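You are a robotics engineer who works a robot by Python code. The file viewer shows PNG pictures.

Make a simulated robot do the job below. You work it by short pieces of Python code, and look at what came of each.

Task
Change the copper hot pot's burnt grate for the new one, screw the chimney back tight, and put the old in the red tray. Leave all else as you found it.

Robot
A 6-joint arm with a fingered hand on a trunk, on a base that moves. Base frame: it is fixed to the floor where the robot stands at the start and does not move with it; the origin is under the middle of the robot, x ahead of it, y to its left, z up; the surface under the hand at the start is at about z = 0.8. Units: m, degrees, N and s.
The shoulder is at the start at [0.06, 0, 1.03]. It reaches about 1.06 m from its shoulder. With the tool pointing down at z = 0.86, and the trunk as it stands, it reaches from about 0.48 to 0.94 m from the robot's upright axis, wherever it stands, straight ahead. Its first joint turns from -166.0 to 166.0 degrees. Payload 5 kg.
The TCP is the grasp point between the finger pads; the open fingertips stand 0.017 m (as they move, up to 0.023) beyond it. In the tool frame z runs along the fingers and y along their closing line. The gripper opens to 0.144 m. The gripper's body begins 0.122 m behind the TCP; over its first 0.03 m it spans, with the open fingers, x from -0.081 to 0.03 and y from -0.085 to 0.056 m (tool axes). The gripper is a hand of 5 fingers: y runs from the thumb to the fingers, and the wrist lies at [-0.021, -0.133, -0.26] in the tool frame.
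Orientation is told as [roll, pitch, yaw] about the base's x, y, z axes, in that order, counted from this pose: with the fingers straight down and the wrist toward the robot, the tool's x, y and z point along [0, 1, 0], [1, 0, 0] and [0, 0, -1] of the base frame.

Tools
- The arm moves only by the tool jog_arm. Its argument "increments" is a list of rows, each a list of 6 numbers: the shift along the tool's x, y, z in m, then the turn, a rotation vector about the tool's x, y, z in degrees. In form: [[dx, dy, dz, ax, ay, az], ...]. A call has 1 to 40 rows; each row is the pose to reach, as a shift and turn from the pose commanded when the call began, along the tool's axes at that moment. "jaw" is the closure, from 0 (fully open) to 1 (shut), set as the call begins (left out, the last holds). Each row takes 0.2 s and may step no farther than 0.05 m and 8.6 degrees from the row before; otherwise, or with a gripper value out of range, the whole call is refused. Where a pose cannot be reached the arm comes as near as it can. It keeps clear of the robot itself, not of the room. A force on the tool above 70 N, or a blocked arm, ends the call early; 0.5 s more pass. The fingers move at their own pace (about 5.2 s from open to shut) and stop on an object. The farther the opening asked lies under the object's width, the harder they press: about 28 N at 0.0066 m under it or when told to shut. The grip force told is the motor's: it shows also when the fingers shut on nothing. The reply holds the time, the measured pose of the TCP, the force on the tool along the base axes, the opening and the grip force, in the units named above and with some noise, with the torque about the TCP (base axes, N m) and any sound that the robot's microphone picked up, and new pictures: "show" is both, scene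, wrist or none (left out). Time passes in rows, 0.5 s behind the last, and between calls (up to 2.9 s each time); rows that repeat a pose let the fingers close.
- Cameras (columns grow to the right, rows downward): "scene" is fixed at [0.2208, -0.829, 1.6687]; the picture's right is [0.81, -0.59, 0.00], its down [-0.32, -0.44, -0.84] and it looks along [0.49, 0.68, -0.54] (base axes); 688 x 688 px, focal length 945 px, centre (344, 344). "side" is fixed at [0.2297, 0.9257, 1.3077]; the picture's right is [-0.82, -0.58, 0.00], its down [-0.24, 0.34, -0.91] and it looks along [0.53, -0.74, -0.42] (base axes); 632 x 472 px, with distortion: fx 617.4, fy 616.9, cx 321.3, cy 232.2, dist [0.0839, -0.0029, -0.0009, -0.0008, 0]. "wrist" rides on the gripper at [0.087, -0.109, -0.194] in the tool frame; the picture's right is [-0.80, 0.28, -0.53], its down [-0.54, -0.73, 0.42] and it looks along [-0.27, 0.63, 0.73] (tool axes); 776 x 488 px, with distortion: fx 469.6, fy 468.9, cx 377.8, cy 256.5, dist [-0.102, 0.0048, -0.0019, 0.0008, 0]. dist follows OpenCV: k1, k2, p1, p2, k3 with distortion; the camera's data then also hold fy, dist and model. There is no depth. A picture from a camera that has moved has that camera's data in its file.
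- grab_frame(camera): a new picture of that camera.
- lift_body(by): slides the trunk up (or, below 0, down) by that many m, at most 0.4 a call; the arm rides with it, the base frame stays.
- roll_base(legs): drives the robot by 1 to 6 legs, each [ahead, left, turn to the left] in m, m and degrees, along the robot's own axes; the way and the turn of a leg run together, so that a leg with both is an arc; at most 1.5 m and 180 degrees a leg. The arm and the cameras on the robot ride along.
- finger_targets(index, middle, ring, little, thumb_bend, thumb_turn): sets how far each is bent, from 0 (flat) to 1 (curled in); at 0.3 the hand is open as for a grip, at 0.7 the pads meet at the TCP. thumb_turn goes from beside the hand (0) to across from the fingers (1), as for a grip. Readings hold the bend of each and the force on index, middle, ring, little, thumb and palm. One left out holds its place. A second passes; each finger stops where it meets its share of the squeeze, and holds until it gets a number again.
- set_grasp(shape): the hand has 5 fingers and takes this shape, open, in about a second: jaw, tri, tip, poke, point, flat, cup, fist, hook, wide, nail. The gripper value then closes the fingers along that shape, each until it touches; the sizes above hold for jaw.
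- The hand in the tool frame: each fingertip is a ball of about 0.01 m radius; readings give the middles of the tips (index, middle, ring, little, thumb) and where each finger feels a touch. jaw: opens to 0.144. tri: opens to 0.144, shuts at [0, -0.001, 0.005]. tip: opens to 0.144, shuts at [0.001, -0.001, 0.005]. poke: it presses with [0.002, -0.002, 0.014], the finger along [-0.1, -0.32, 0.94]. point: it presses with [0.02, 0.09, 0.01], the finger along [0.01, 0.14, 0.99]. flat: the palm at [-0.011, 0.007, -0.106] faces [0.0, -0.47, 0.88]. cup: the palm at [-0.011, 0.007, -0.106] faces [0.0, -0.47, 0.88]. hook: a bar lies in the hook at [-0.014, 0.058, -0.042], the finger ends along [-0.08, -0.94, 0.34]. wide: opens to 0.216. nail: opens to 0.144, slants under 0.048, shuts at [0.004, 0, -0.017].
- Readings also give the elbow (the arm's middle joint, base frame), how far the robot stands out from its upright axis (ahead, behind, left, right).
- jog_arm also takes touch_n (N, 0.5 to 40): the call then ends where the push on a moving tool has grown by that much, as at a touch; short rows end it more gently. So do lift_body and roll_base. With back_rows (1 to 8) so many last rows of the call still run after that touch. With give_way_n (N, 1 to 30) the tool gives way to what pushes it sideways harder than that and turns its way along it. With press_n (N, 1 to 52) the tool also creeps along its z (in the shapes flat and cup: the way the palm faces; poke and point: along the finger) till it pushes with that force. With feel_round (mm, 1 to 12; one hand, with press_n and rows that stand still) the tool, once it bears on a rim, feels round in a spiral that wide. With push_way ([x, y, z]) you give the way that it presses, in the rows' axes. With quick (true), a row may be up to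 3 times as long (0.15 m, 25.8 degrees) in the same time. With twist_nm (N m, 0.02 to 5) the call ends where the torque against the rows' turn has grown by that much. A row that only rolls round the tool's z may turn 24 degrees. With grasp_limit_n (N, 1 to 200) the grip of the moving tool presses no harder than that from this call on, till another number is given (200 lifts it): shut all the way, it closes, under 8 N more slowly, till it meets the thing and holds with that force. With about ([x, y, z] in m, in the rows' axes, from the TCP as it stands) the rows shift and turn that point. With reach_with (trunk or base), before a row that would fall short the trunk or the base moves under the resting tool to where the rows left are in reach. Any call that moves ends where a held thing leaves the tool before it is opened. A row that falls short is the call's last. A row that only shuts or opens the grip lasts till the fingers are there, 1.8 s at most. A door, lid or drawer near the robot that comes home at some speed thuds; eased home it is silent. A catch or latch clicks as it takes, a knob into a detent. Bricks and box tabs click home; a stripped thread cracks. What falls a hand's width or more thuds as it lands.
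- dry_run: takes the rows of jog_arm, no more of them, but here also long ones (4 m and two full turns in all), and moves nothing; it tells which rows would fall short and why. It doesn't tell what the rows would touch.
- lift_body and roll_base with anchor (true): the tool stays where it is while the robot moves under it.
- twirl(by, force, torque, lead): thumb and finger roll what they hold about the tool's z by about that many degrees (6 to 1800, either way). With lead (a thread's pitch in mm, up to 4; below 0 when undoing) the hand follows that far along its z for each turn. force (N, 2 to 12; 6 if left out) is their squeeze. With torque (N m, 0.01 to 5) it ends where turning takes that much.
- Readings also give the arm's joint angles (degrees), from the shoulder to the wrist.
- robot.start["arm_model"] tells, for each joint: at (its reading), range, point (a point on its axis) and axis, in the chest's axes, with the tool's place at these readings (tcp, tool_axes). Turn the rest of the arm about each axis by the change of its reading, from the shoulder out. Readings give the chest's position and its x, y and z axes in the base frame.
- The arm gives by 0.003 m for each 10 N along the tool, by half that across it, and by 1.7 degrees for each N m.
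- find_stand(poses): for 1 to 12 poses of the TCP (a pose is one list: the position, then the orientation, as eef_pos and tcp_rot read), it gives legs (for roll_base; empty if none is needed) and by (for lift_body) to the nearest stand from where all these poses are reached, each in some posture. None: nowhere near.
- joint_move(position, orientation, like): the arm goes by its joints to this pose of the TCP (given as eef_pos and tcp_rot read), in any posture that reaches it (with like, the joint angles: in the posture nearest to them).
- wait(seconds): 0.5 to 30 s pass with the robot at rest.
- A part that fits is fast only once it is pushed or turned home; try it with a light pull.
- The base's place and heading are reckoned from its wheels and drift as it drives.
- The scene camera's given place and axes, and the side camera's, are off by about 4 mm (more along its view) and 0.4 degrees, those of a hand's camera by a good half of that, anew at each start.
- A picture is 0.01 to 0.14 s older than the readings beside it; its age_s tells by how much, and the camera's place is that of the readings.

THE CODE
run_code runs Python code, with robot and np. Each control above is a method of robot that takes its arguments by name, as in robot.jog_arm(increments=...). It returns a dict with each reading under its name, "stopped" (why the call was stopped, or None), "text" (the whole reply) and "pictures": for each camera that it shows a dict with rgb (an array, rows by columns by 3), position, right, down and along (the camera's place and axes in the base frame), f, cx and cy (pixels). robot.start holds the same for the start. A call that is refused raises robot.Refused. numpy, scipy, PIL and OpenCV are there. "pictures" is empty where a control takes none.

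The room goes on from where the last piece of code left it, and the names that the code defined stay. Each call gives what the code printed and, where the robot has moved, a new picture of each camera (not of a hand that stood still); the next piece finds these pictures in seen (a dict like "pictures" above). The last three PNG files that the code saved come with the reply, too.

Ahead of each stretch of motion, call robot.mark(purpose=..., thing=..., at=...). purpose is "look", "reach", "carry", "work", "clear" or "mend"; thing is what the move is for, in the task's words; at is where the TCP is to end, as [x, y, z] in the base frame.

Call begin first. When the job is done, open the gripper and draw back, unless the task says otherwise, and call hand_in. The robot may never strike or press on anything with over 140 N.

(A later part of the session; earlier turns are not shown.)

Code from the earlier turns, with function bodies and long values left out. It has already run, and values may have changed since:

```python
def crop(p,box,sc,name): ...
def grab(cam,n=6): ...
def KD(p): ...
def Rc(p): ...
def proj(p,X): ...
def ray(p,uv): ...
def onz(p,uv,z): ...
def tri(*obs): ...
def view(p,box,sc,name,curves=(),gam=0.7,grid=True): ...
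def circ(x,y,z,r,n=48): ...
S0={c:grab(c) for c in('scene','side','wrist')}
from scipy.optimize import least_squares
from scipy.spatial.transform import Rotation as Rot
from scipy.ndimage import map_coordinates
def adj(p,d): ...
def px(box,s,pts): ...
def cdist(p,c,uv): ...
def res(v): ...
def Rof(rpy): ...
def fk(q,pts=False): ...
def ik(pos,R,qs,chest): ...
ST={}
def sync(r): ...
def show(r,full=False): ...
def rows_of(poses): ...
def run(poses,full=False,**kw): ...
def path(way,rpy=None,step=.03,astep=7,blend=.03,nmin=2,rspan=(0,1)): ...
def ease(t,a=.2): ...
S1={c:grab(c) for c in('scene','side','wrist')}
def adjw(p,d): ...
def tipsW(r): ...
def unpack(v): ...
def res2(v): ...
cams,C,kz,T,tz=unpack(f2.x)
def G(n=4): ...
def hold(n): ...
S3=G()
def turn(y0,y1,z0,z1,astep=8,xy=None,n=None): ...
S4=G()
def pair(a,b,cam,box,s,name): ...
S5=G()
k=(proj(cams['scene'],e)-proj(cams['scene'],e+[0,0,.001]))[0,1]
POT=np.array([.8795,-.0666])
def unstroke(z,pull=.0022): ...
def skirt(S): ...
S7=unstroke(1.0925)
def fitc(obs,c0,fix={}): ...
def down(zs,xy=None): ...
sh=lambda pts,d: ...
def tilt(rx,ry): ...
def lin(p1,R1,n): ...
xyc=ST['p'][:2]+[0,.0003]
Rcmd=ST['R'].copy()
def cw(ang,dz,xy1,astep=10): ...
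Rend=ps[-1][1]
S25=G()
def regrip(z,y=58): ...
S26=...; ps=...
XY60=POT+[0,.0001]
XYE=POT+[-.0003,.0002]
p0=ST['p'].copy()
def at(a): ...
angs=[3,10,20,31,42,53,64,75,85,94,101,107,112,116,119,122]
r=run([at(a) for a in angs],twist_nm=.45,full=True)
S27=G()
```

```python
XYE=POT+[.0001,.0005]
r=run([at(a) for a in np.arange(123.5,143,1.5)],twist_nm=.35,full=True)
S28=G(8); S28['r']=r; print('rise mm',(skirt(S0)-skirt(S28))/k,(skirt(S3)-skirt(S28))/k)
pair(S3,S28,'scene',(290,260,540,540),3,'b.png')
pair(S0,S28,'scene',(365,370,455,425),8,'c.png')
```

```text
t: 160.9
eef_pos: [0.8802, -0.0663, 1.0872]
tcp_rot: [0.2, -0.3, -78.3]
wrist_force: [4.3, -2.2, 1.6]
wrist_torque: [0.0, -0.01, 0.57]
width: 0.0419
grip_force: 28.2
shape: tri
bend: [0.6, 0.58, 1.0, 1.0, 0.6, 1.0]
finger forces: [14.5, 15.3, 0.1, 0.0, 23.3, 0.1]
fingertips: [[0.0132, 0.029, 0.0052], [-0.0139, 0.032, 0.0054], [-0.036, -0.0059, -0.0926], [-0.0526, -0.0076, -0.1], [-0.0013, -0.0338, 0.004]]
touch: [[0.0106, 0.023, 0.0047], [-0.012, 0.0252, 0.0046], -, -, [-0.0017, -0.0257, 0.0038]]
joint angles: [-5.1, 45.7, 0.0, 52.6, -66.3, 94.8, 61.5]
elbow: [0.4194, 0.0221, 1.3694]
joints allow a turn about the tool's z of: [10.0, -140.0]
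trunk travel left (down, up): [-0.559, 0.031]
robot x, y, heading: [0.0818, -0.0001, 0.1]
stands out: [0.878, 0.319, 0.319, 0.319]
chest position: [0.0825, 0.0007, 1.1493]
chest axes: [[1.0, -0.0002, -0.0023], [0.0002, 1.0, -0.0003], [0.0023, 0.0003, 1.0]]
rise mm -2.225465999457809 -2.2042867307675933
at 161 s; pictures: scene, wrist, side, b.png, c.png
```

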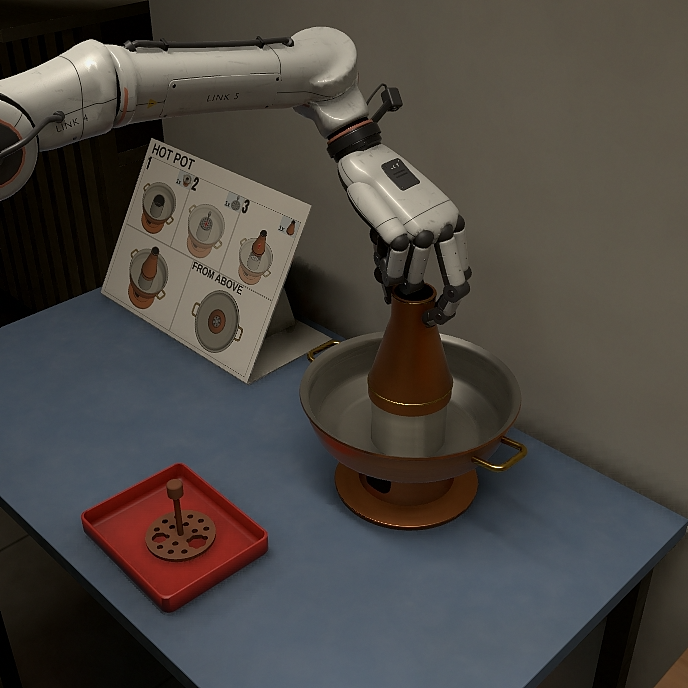

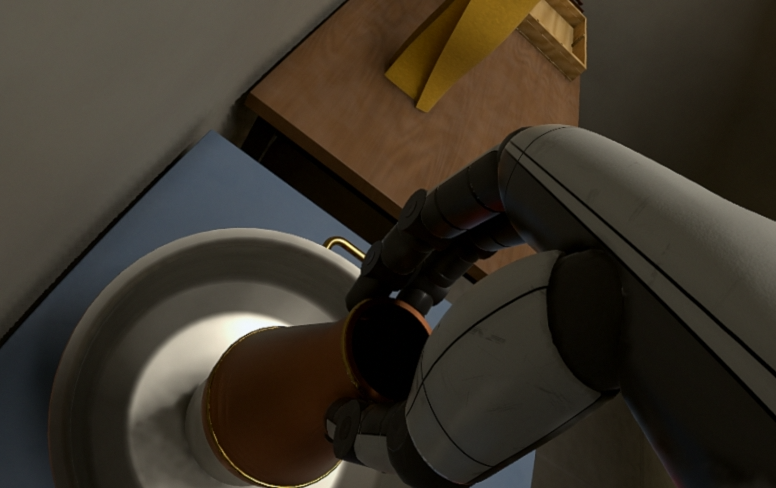

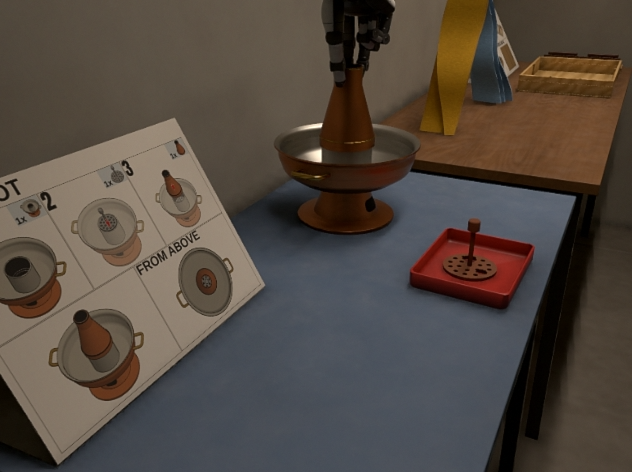

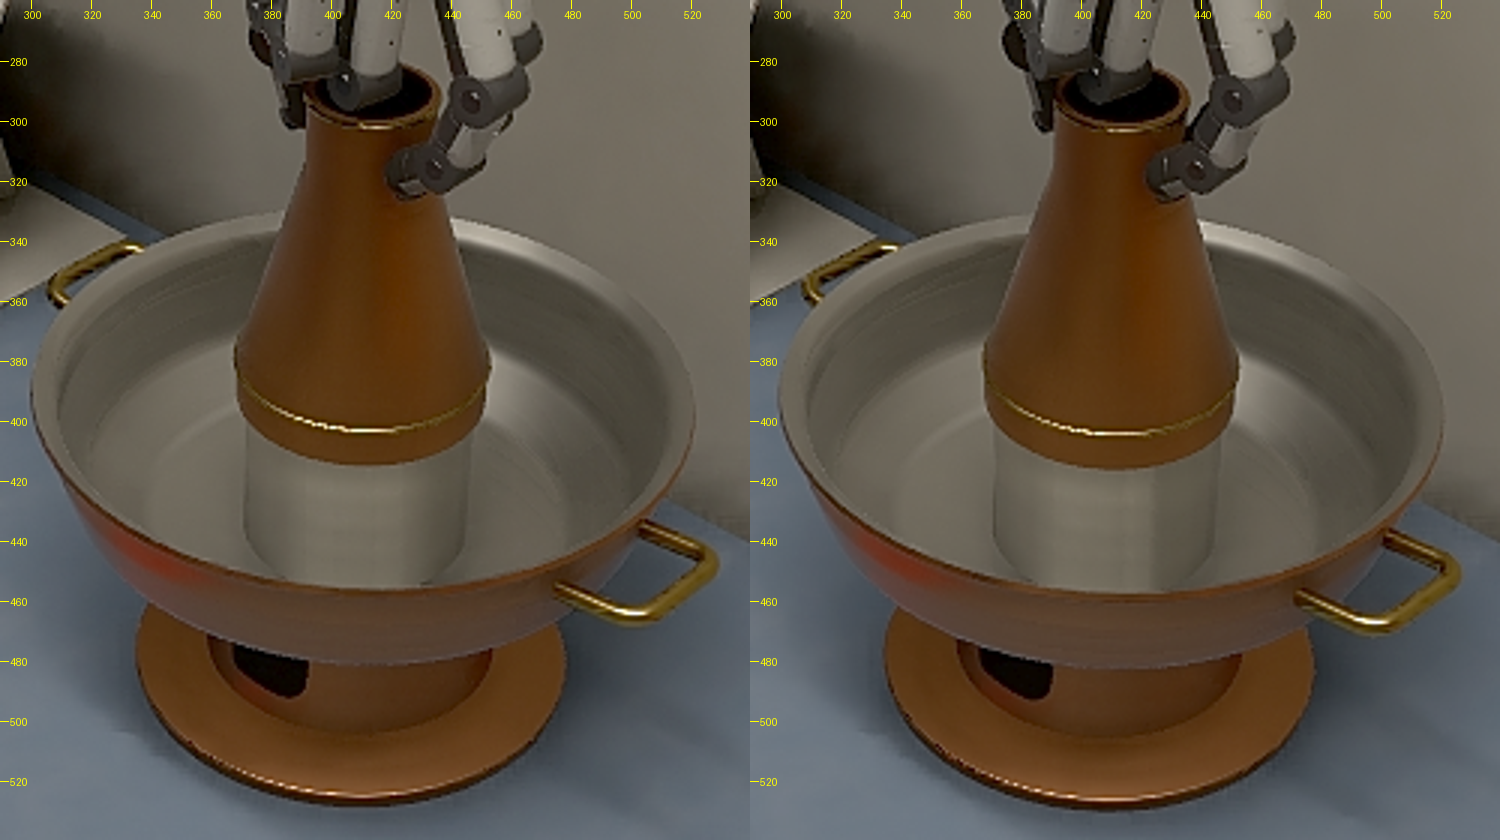

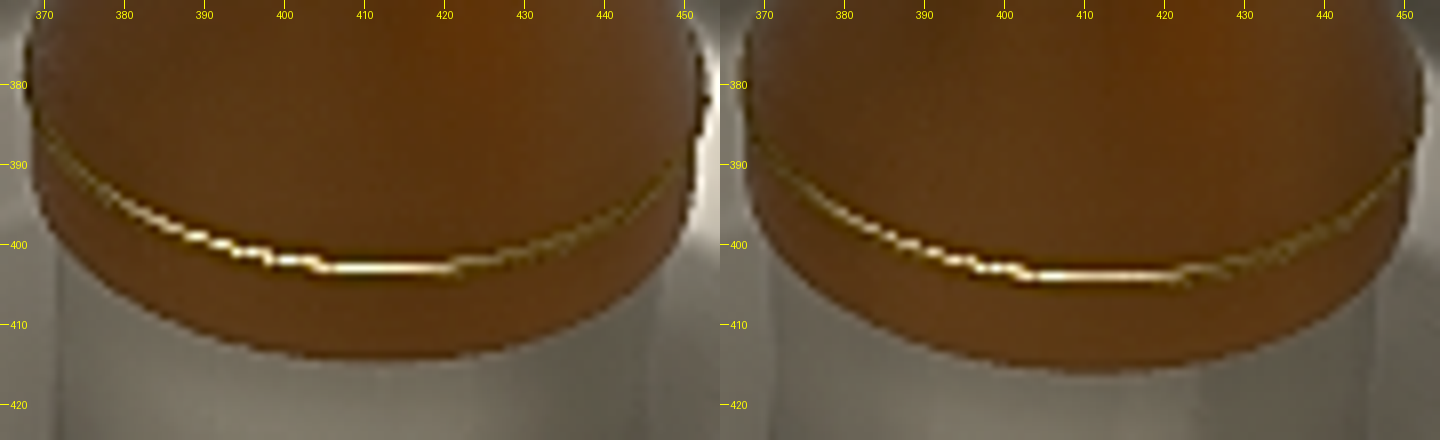

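```python
from scipy.ndimage import gaussian_filter
def shift(A,B,cam,box,only_v=True):
    f=lambda S:gaussian_filter((lambda a:(a[...,0]-a[...,2])/(a.sum(2)+30))(S[cam]['rgb'].astype(float)),.8)
    a,b=f(A),f(B);yy,xx=np.mgrid[box[1]:box[3],box[0]:box[2]]
    def rr(v): return (v[2]*map_coordinates(b,[yy+v[1],xx+v[0]],order=3)+v[3]-a[yy,xx]).ravel()
    return least_squares(rr,[0,.5,1,0]).x[:2]
for nm,S in(('S4',S4),('S27',S27),('S28',S28)):
    s1=shift(S3,S,'scene',(375,406,445,421)); s2=shift(S3,S,'scene',(365,446,460,460)); s3=shift(S3,S,'scene',(360,510,455,533))
    print(nm,'skirt',s1,'rim',s2,'base',s3)
u=np.array([.654,.757]);dxy=-u*.001
for nm,rr_,z in(('skirt',.0544,.952),('rim',.143,.958),('base',.099,.803)):
    e=np.r_[POT-rr_*u,z];print(nm,(proj(cams['scene'],e+np.r_[dxy,0])-proj(cams['scene'],e))[0])
```

```text
S4 skirt [ 0.0819 -0.1718] rim [ 0.0355 -0.038 ] base [0.1305 0.0008]
S27 skirt [ 0.0981 -0.0842] rim [-0.0482  0.0091] base [0.0764 0.0047]
S28 skirt [-0.4082  1.2213] rim [-0.7718  1.3851] base [-0.5051  1.3708]
skirt [-0.0218  0.4777]
rim [-0.0247  0.5421]
base [-0.0242  0.5372]
at 161 s; pictures: none, as the robot has not moved
```

```python
def edges(S,cam,c,half=50,w=2.5,ch=2):
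    p=cams[cam];a=S[cam]['rgb'].astype(float)[...,ch]
    d=p['position'][:2]-c[:2];t0=np.arctan2(d[1],d[0]);t=t0+np.radians(np.linspace(-half,half,400))
    uv=proj(p,np.c_[c[0]+c[3]*np.cos(t),c[1]+c[3]*np.sin(t),c[2]+0*t]);o=np.argsort(uv[:,0]);out=[]
    for x in range(int(uv[:,0].min())+1,int(uv[:,0].max())):
        y=int(round(np.interp(x,uv[o,0],uv[o,1])));pr=a[y-4:y+5,x];g=np.abs(np.diff(pr));i=2+np.argmax(g[2:-2])
        ww=g[i-1:i+2];out.append((x,y-4+.5+(ww*np.arange(i-1,i+2)).sum()/ww.sum()))
    return np.array(out)
def offs(S,dxy):
    o={}
    for cam in('scene','side'):
        for n,z,rr_ in(('skirt',.9521,.0544),('rim',.958,.1431),('base',.8005,.0992)):
            c=np.array([.8791,-.0666,z,rr_]);e=edges(S,cam,c+np.r_[dxy,0,0]);o[cam,n]=(c,e)
    return o
def solve(A,B,dB):
    a,b=offs(A,[0,0]),offs(B,dB)
    def rr(v):
        out=[]
        for key in a:
            c,ea=a[key];eb=b[key][1];c2=c+np.r_[v[:2]*1e-3,v[2]*1e-3*(key[1]=='skirt'),0]
            out.append(np.mean(cdist(cams[key[0]],c2,eb))-np.mean(cdist(cams[key[0]],c,ea)))
        return np.array(out)
    s=least_squares(rr,np.r_[np.array(dB)*1e3+.01,.01],diff_step=1e-2);return s.x,s.fun
for nm,A,B,d in(('S3 vs S0',S0,S3,[0,0]),('S4',S3,S4,[0,0]),('S5',S3,S5,[0,0]),('S27',S3,S27,[0,0]),('S28',S3,S28,[-.0024,-.0014]),('S28/S0',S0,S28,[-.0024,-.0014])): print(nm,*solve(A,B,d))
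```

```text
S3 vs S0 [-0.1082  0.0342  0.1262] [ 0.062  -0.033  -0.0231 -0.0751  0.0444  0.0158]
S4 [ 0.3273 -0.2174  0.2386] [ 0.0023 -0.0053  0.0034 -0.0027 -0.0276  0.0252]
S5 [ 0.1916 -0.0655  1.8044] [-0.024   0.0006  0.0213  0.0291 -0.0105 -0.0116]
S27 [ 0.1804 -0.076  -0.0157] [-0.0595  0.0366  0.0171  0.0722 -0.0504 -0.0084]
S28 [-1.9214 -1.7855 -0.0108] [ 0.0066  0.0099 -0.0161 -0.0081 -0.0289  0.0301]
S28/S0 [-2.0279 -1.7514  0.1154] [ 0.0687 -0.023  -0.0389 -0.0832  0.0156  0.046 ]
at 161 s; pictures: none, as the robot has not moved
```

```python
robot.mark(purpose='clear',thing='chimney',at=[.72,-.10,1.18])
r=run(hold(1),jaw=.42)
p=ST['p'].copy()
r=run(path([[p[0],p[1],1.17],[.72,-.10,1.18]],[0,0,-40],step=.03,blend=.035,rspan=(.1,1)),jaw=.15,full=True)
S29=G(8)
print(solve(S0,S29,[-.002,-.0017]),solve(S1,S29,[-.002,-.0017]))
pair(S0,S29,'scene',(290,260,540,540),3,'b.png');pair(S0,S29,'side',(260,50,560,320),2.6,'c.png')
```

```text
{'stopped': None, 't': 162.8, 'eef_pos': [0.88, -0.066, 1.0872], 'tcp_rot': [0.2, -0.2, -78.4], 'wrist_force': [-0.3, -0.8, 0.1], 'wrist_torque': [0.0, 0.0, 0.0], 'width': 0.0832, 'grip_force': 0.2, 'finger forces': [0.0, 0.1, 0.0, 0.0, 0.0, 0.0]}
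{"joints allow a turn about the tool's z of": [10.0, -140.0], 'mean force': [0.41, -0.58, 0.05]}
t: 165.3
eef_pos: [0.7185, -0.1012, 1.1786]
tcp_rot: [0.2, 0.0, -39.9]
wrist_force: [-0.6, -0.2, 0.3]
wrist_torque: [0.04, -0.03, 0.02]
width: 0.1222
grip_force: 0.0
shape: tri
bend: [0.36, 0.36, 0.95, 0.96, 0.36, 0.98]
finger forces: [0.1, 0.1, 0.0, 0.0, 0.0, 0.0]
fingertips: [[0.0127, 0.0711, 0.0063], [-0.0126, 0.0705, 0.0059], [-0.0352, -0.0092, -0.0796], [-0.052, -0.0119, -0.0879], [-0.0001, -0.072, 0.0042]]
joint angles: [3.9, 2.7, 0.0, 101.3, -43.0, 56.1, 34.9]
elbow: [0.1953, -0.0027, 1.502]
joints allow a turn about the tool's z of: [100.0, -140.0]
trunk travel left (down, up): [-0.559, 0.031]
robot x, y, heading: [0.0819, -0.0001, 0.1]
stands out: [0.721, 0.319, 0.319, 0.319]
chest position: [0.081, 0.0011, 1.1508]
chest axes: [[1.0, -0.0002, -0.0009], [0.0002, 1.0, -0.0003], [0.0009, 0.0003, 1.0]]
(array([-2.0278, -1.7906, -0.2071]), array([-0.0333, -0.0107,  0.0418,  0.0404, -0.0865,  0.0434])) (array([-2.0139, -1.757 , -0.2838]), array([-0.0614, -0.0015,  0.0581,  0.0745, -0.0968,  0.0273]))
at 165 s; pictures: scene, wrist, side, b.png, c.png
```

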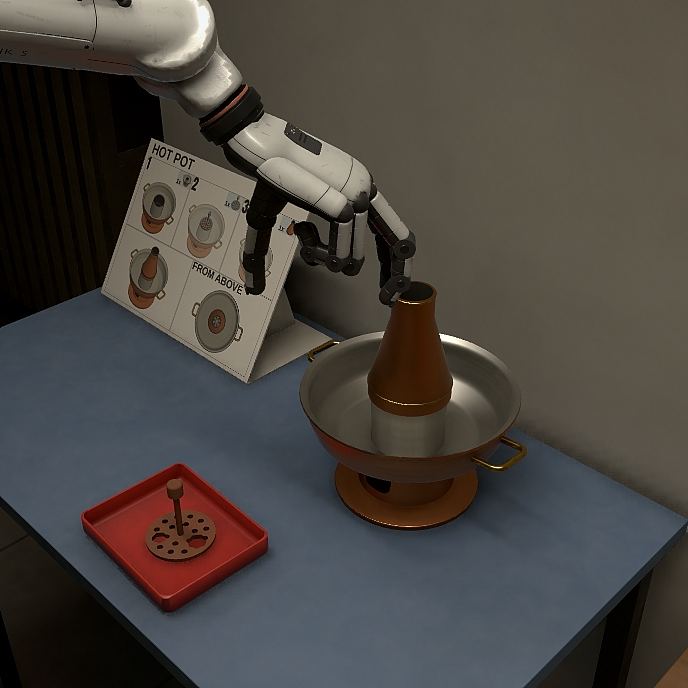

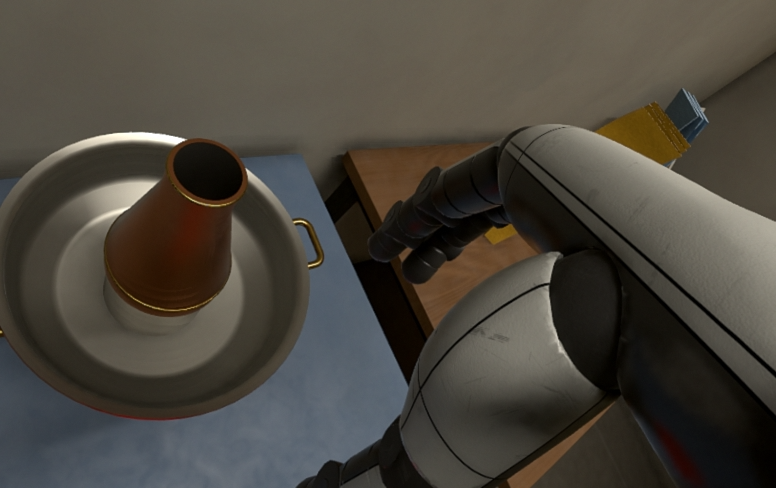

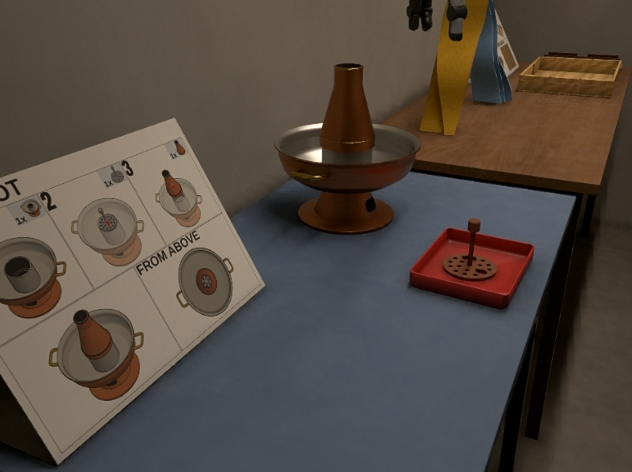

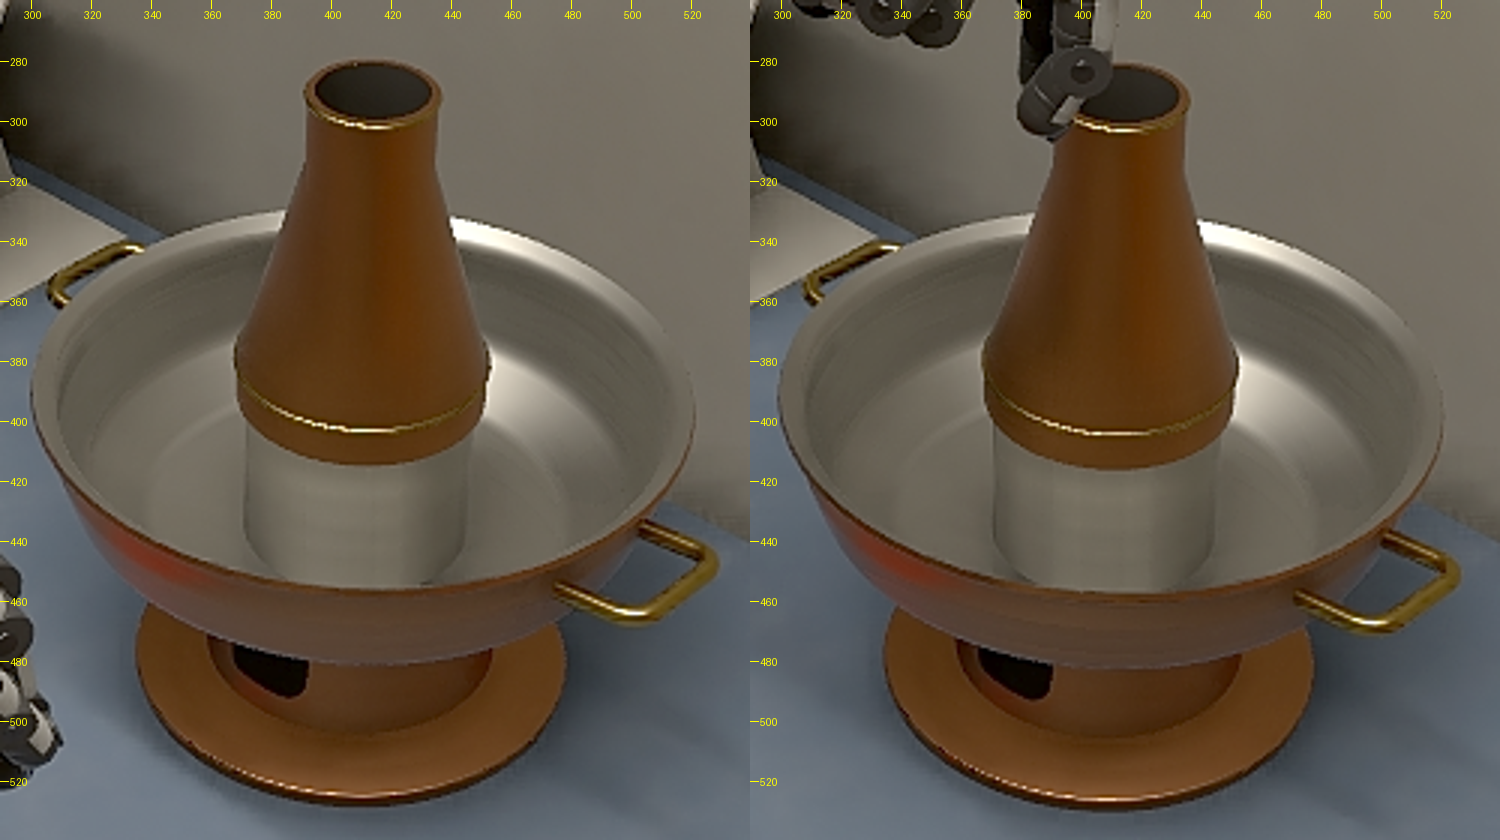

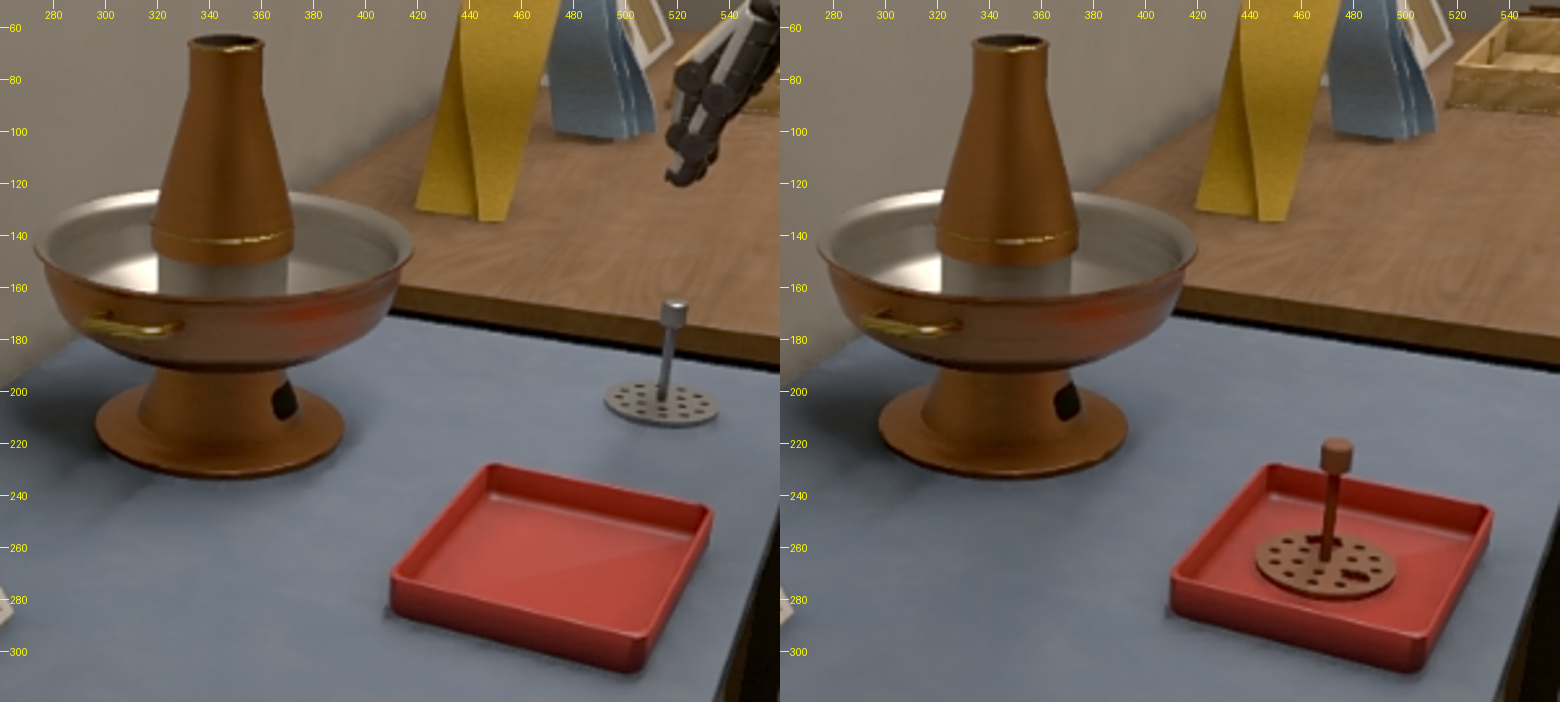

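Request:
hand_in()

```text
Handed in.
```

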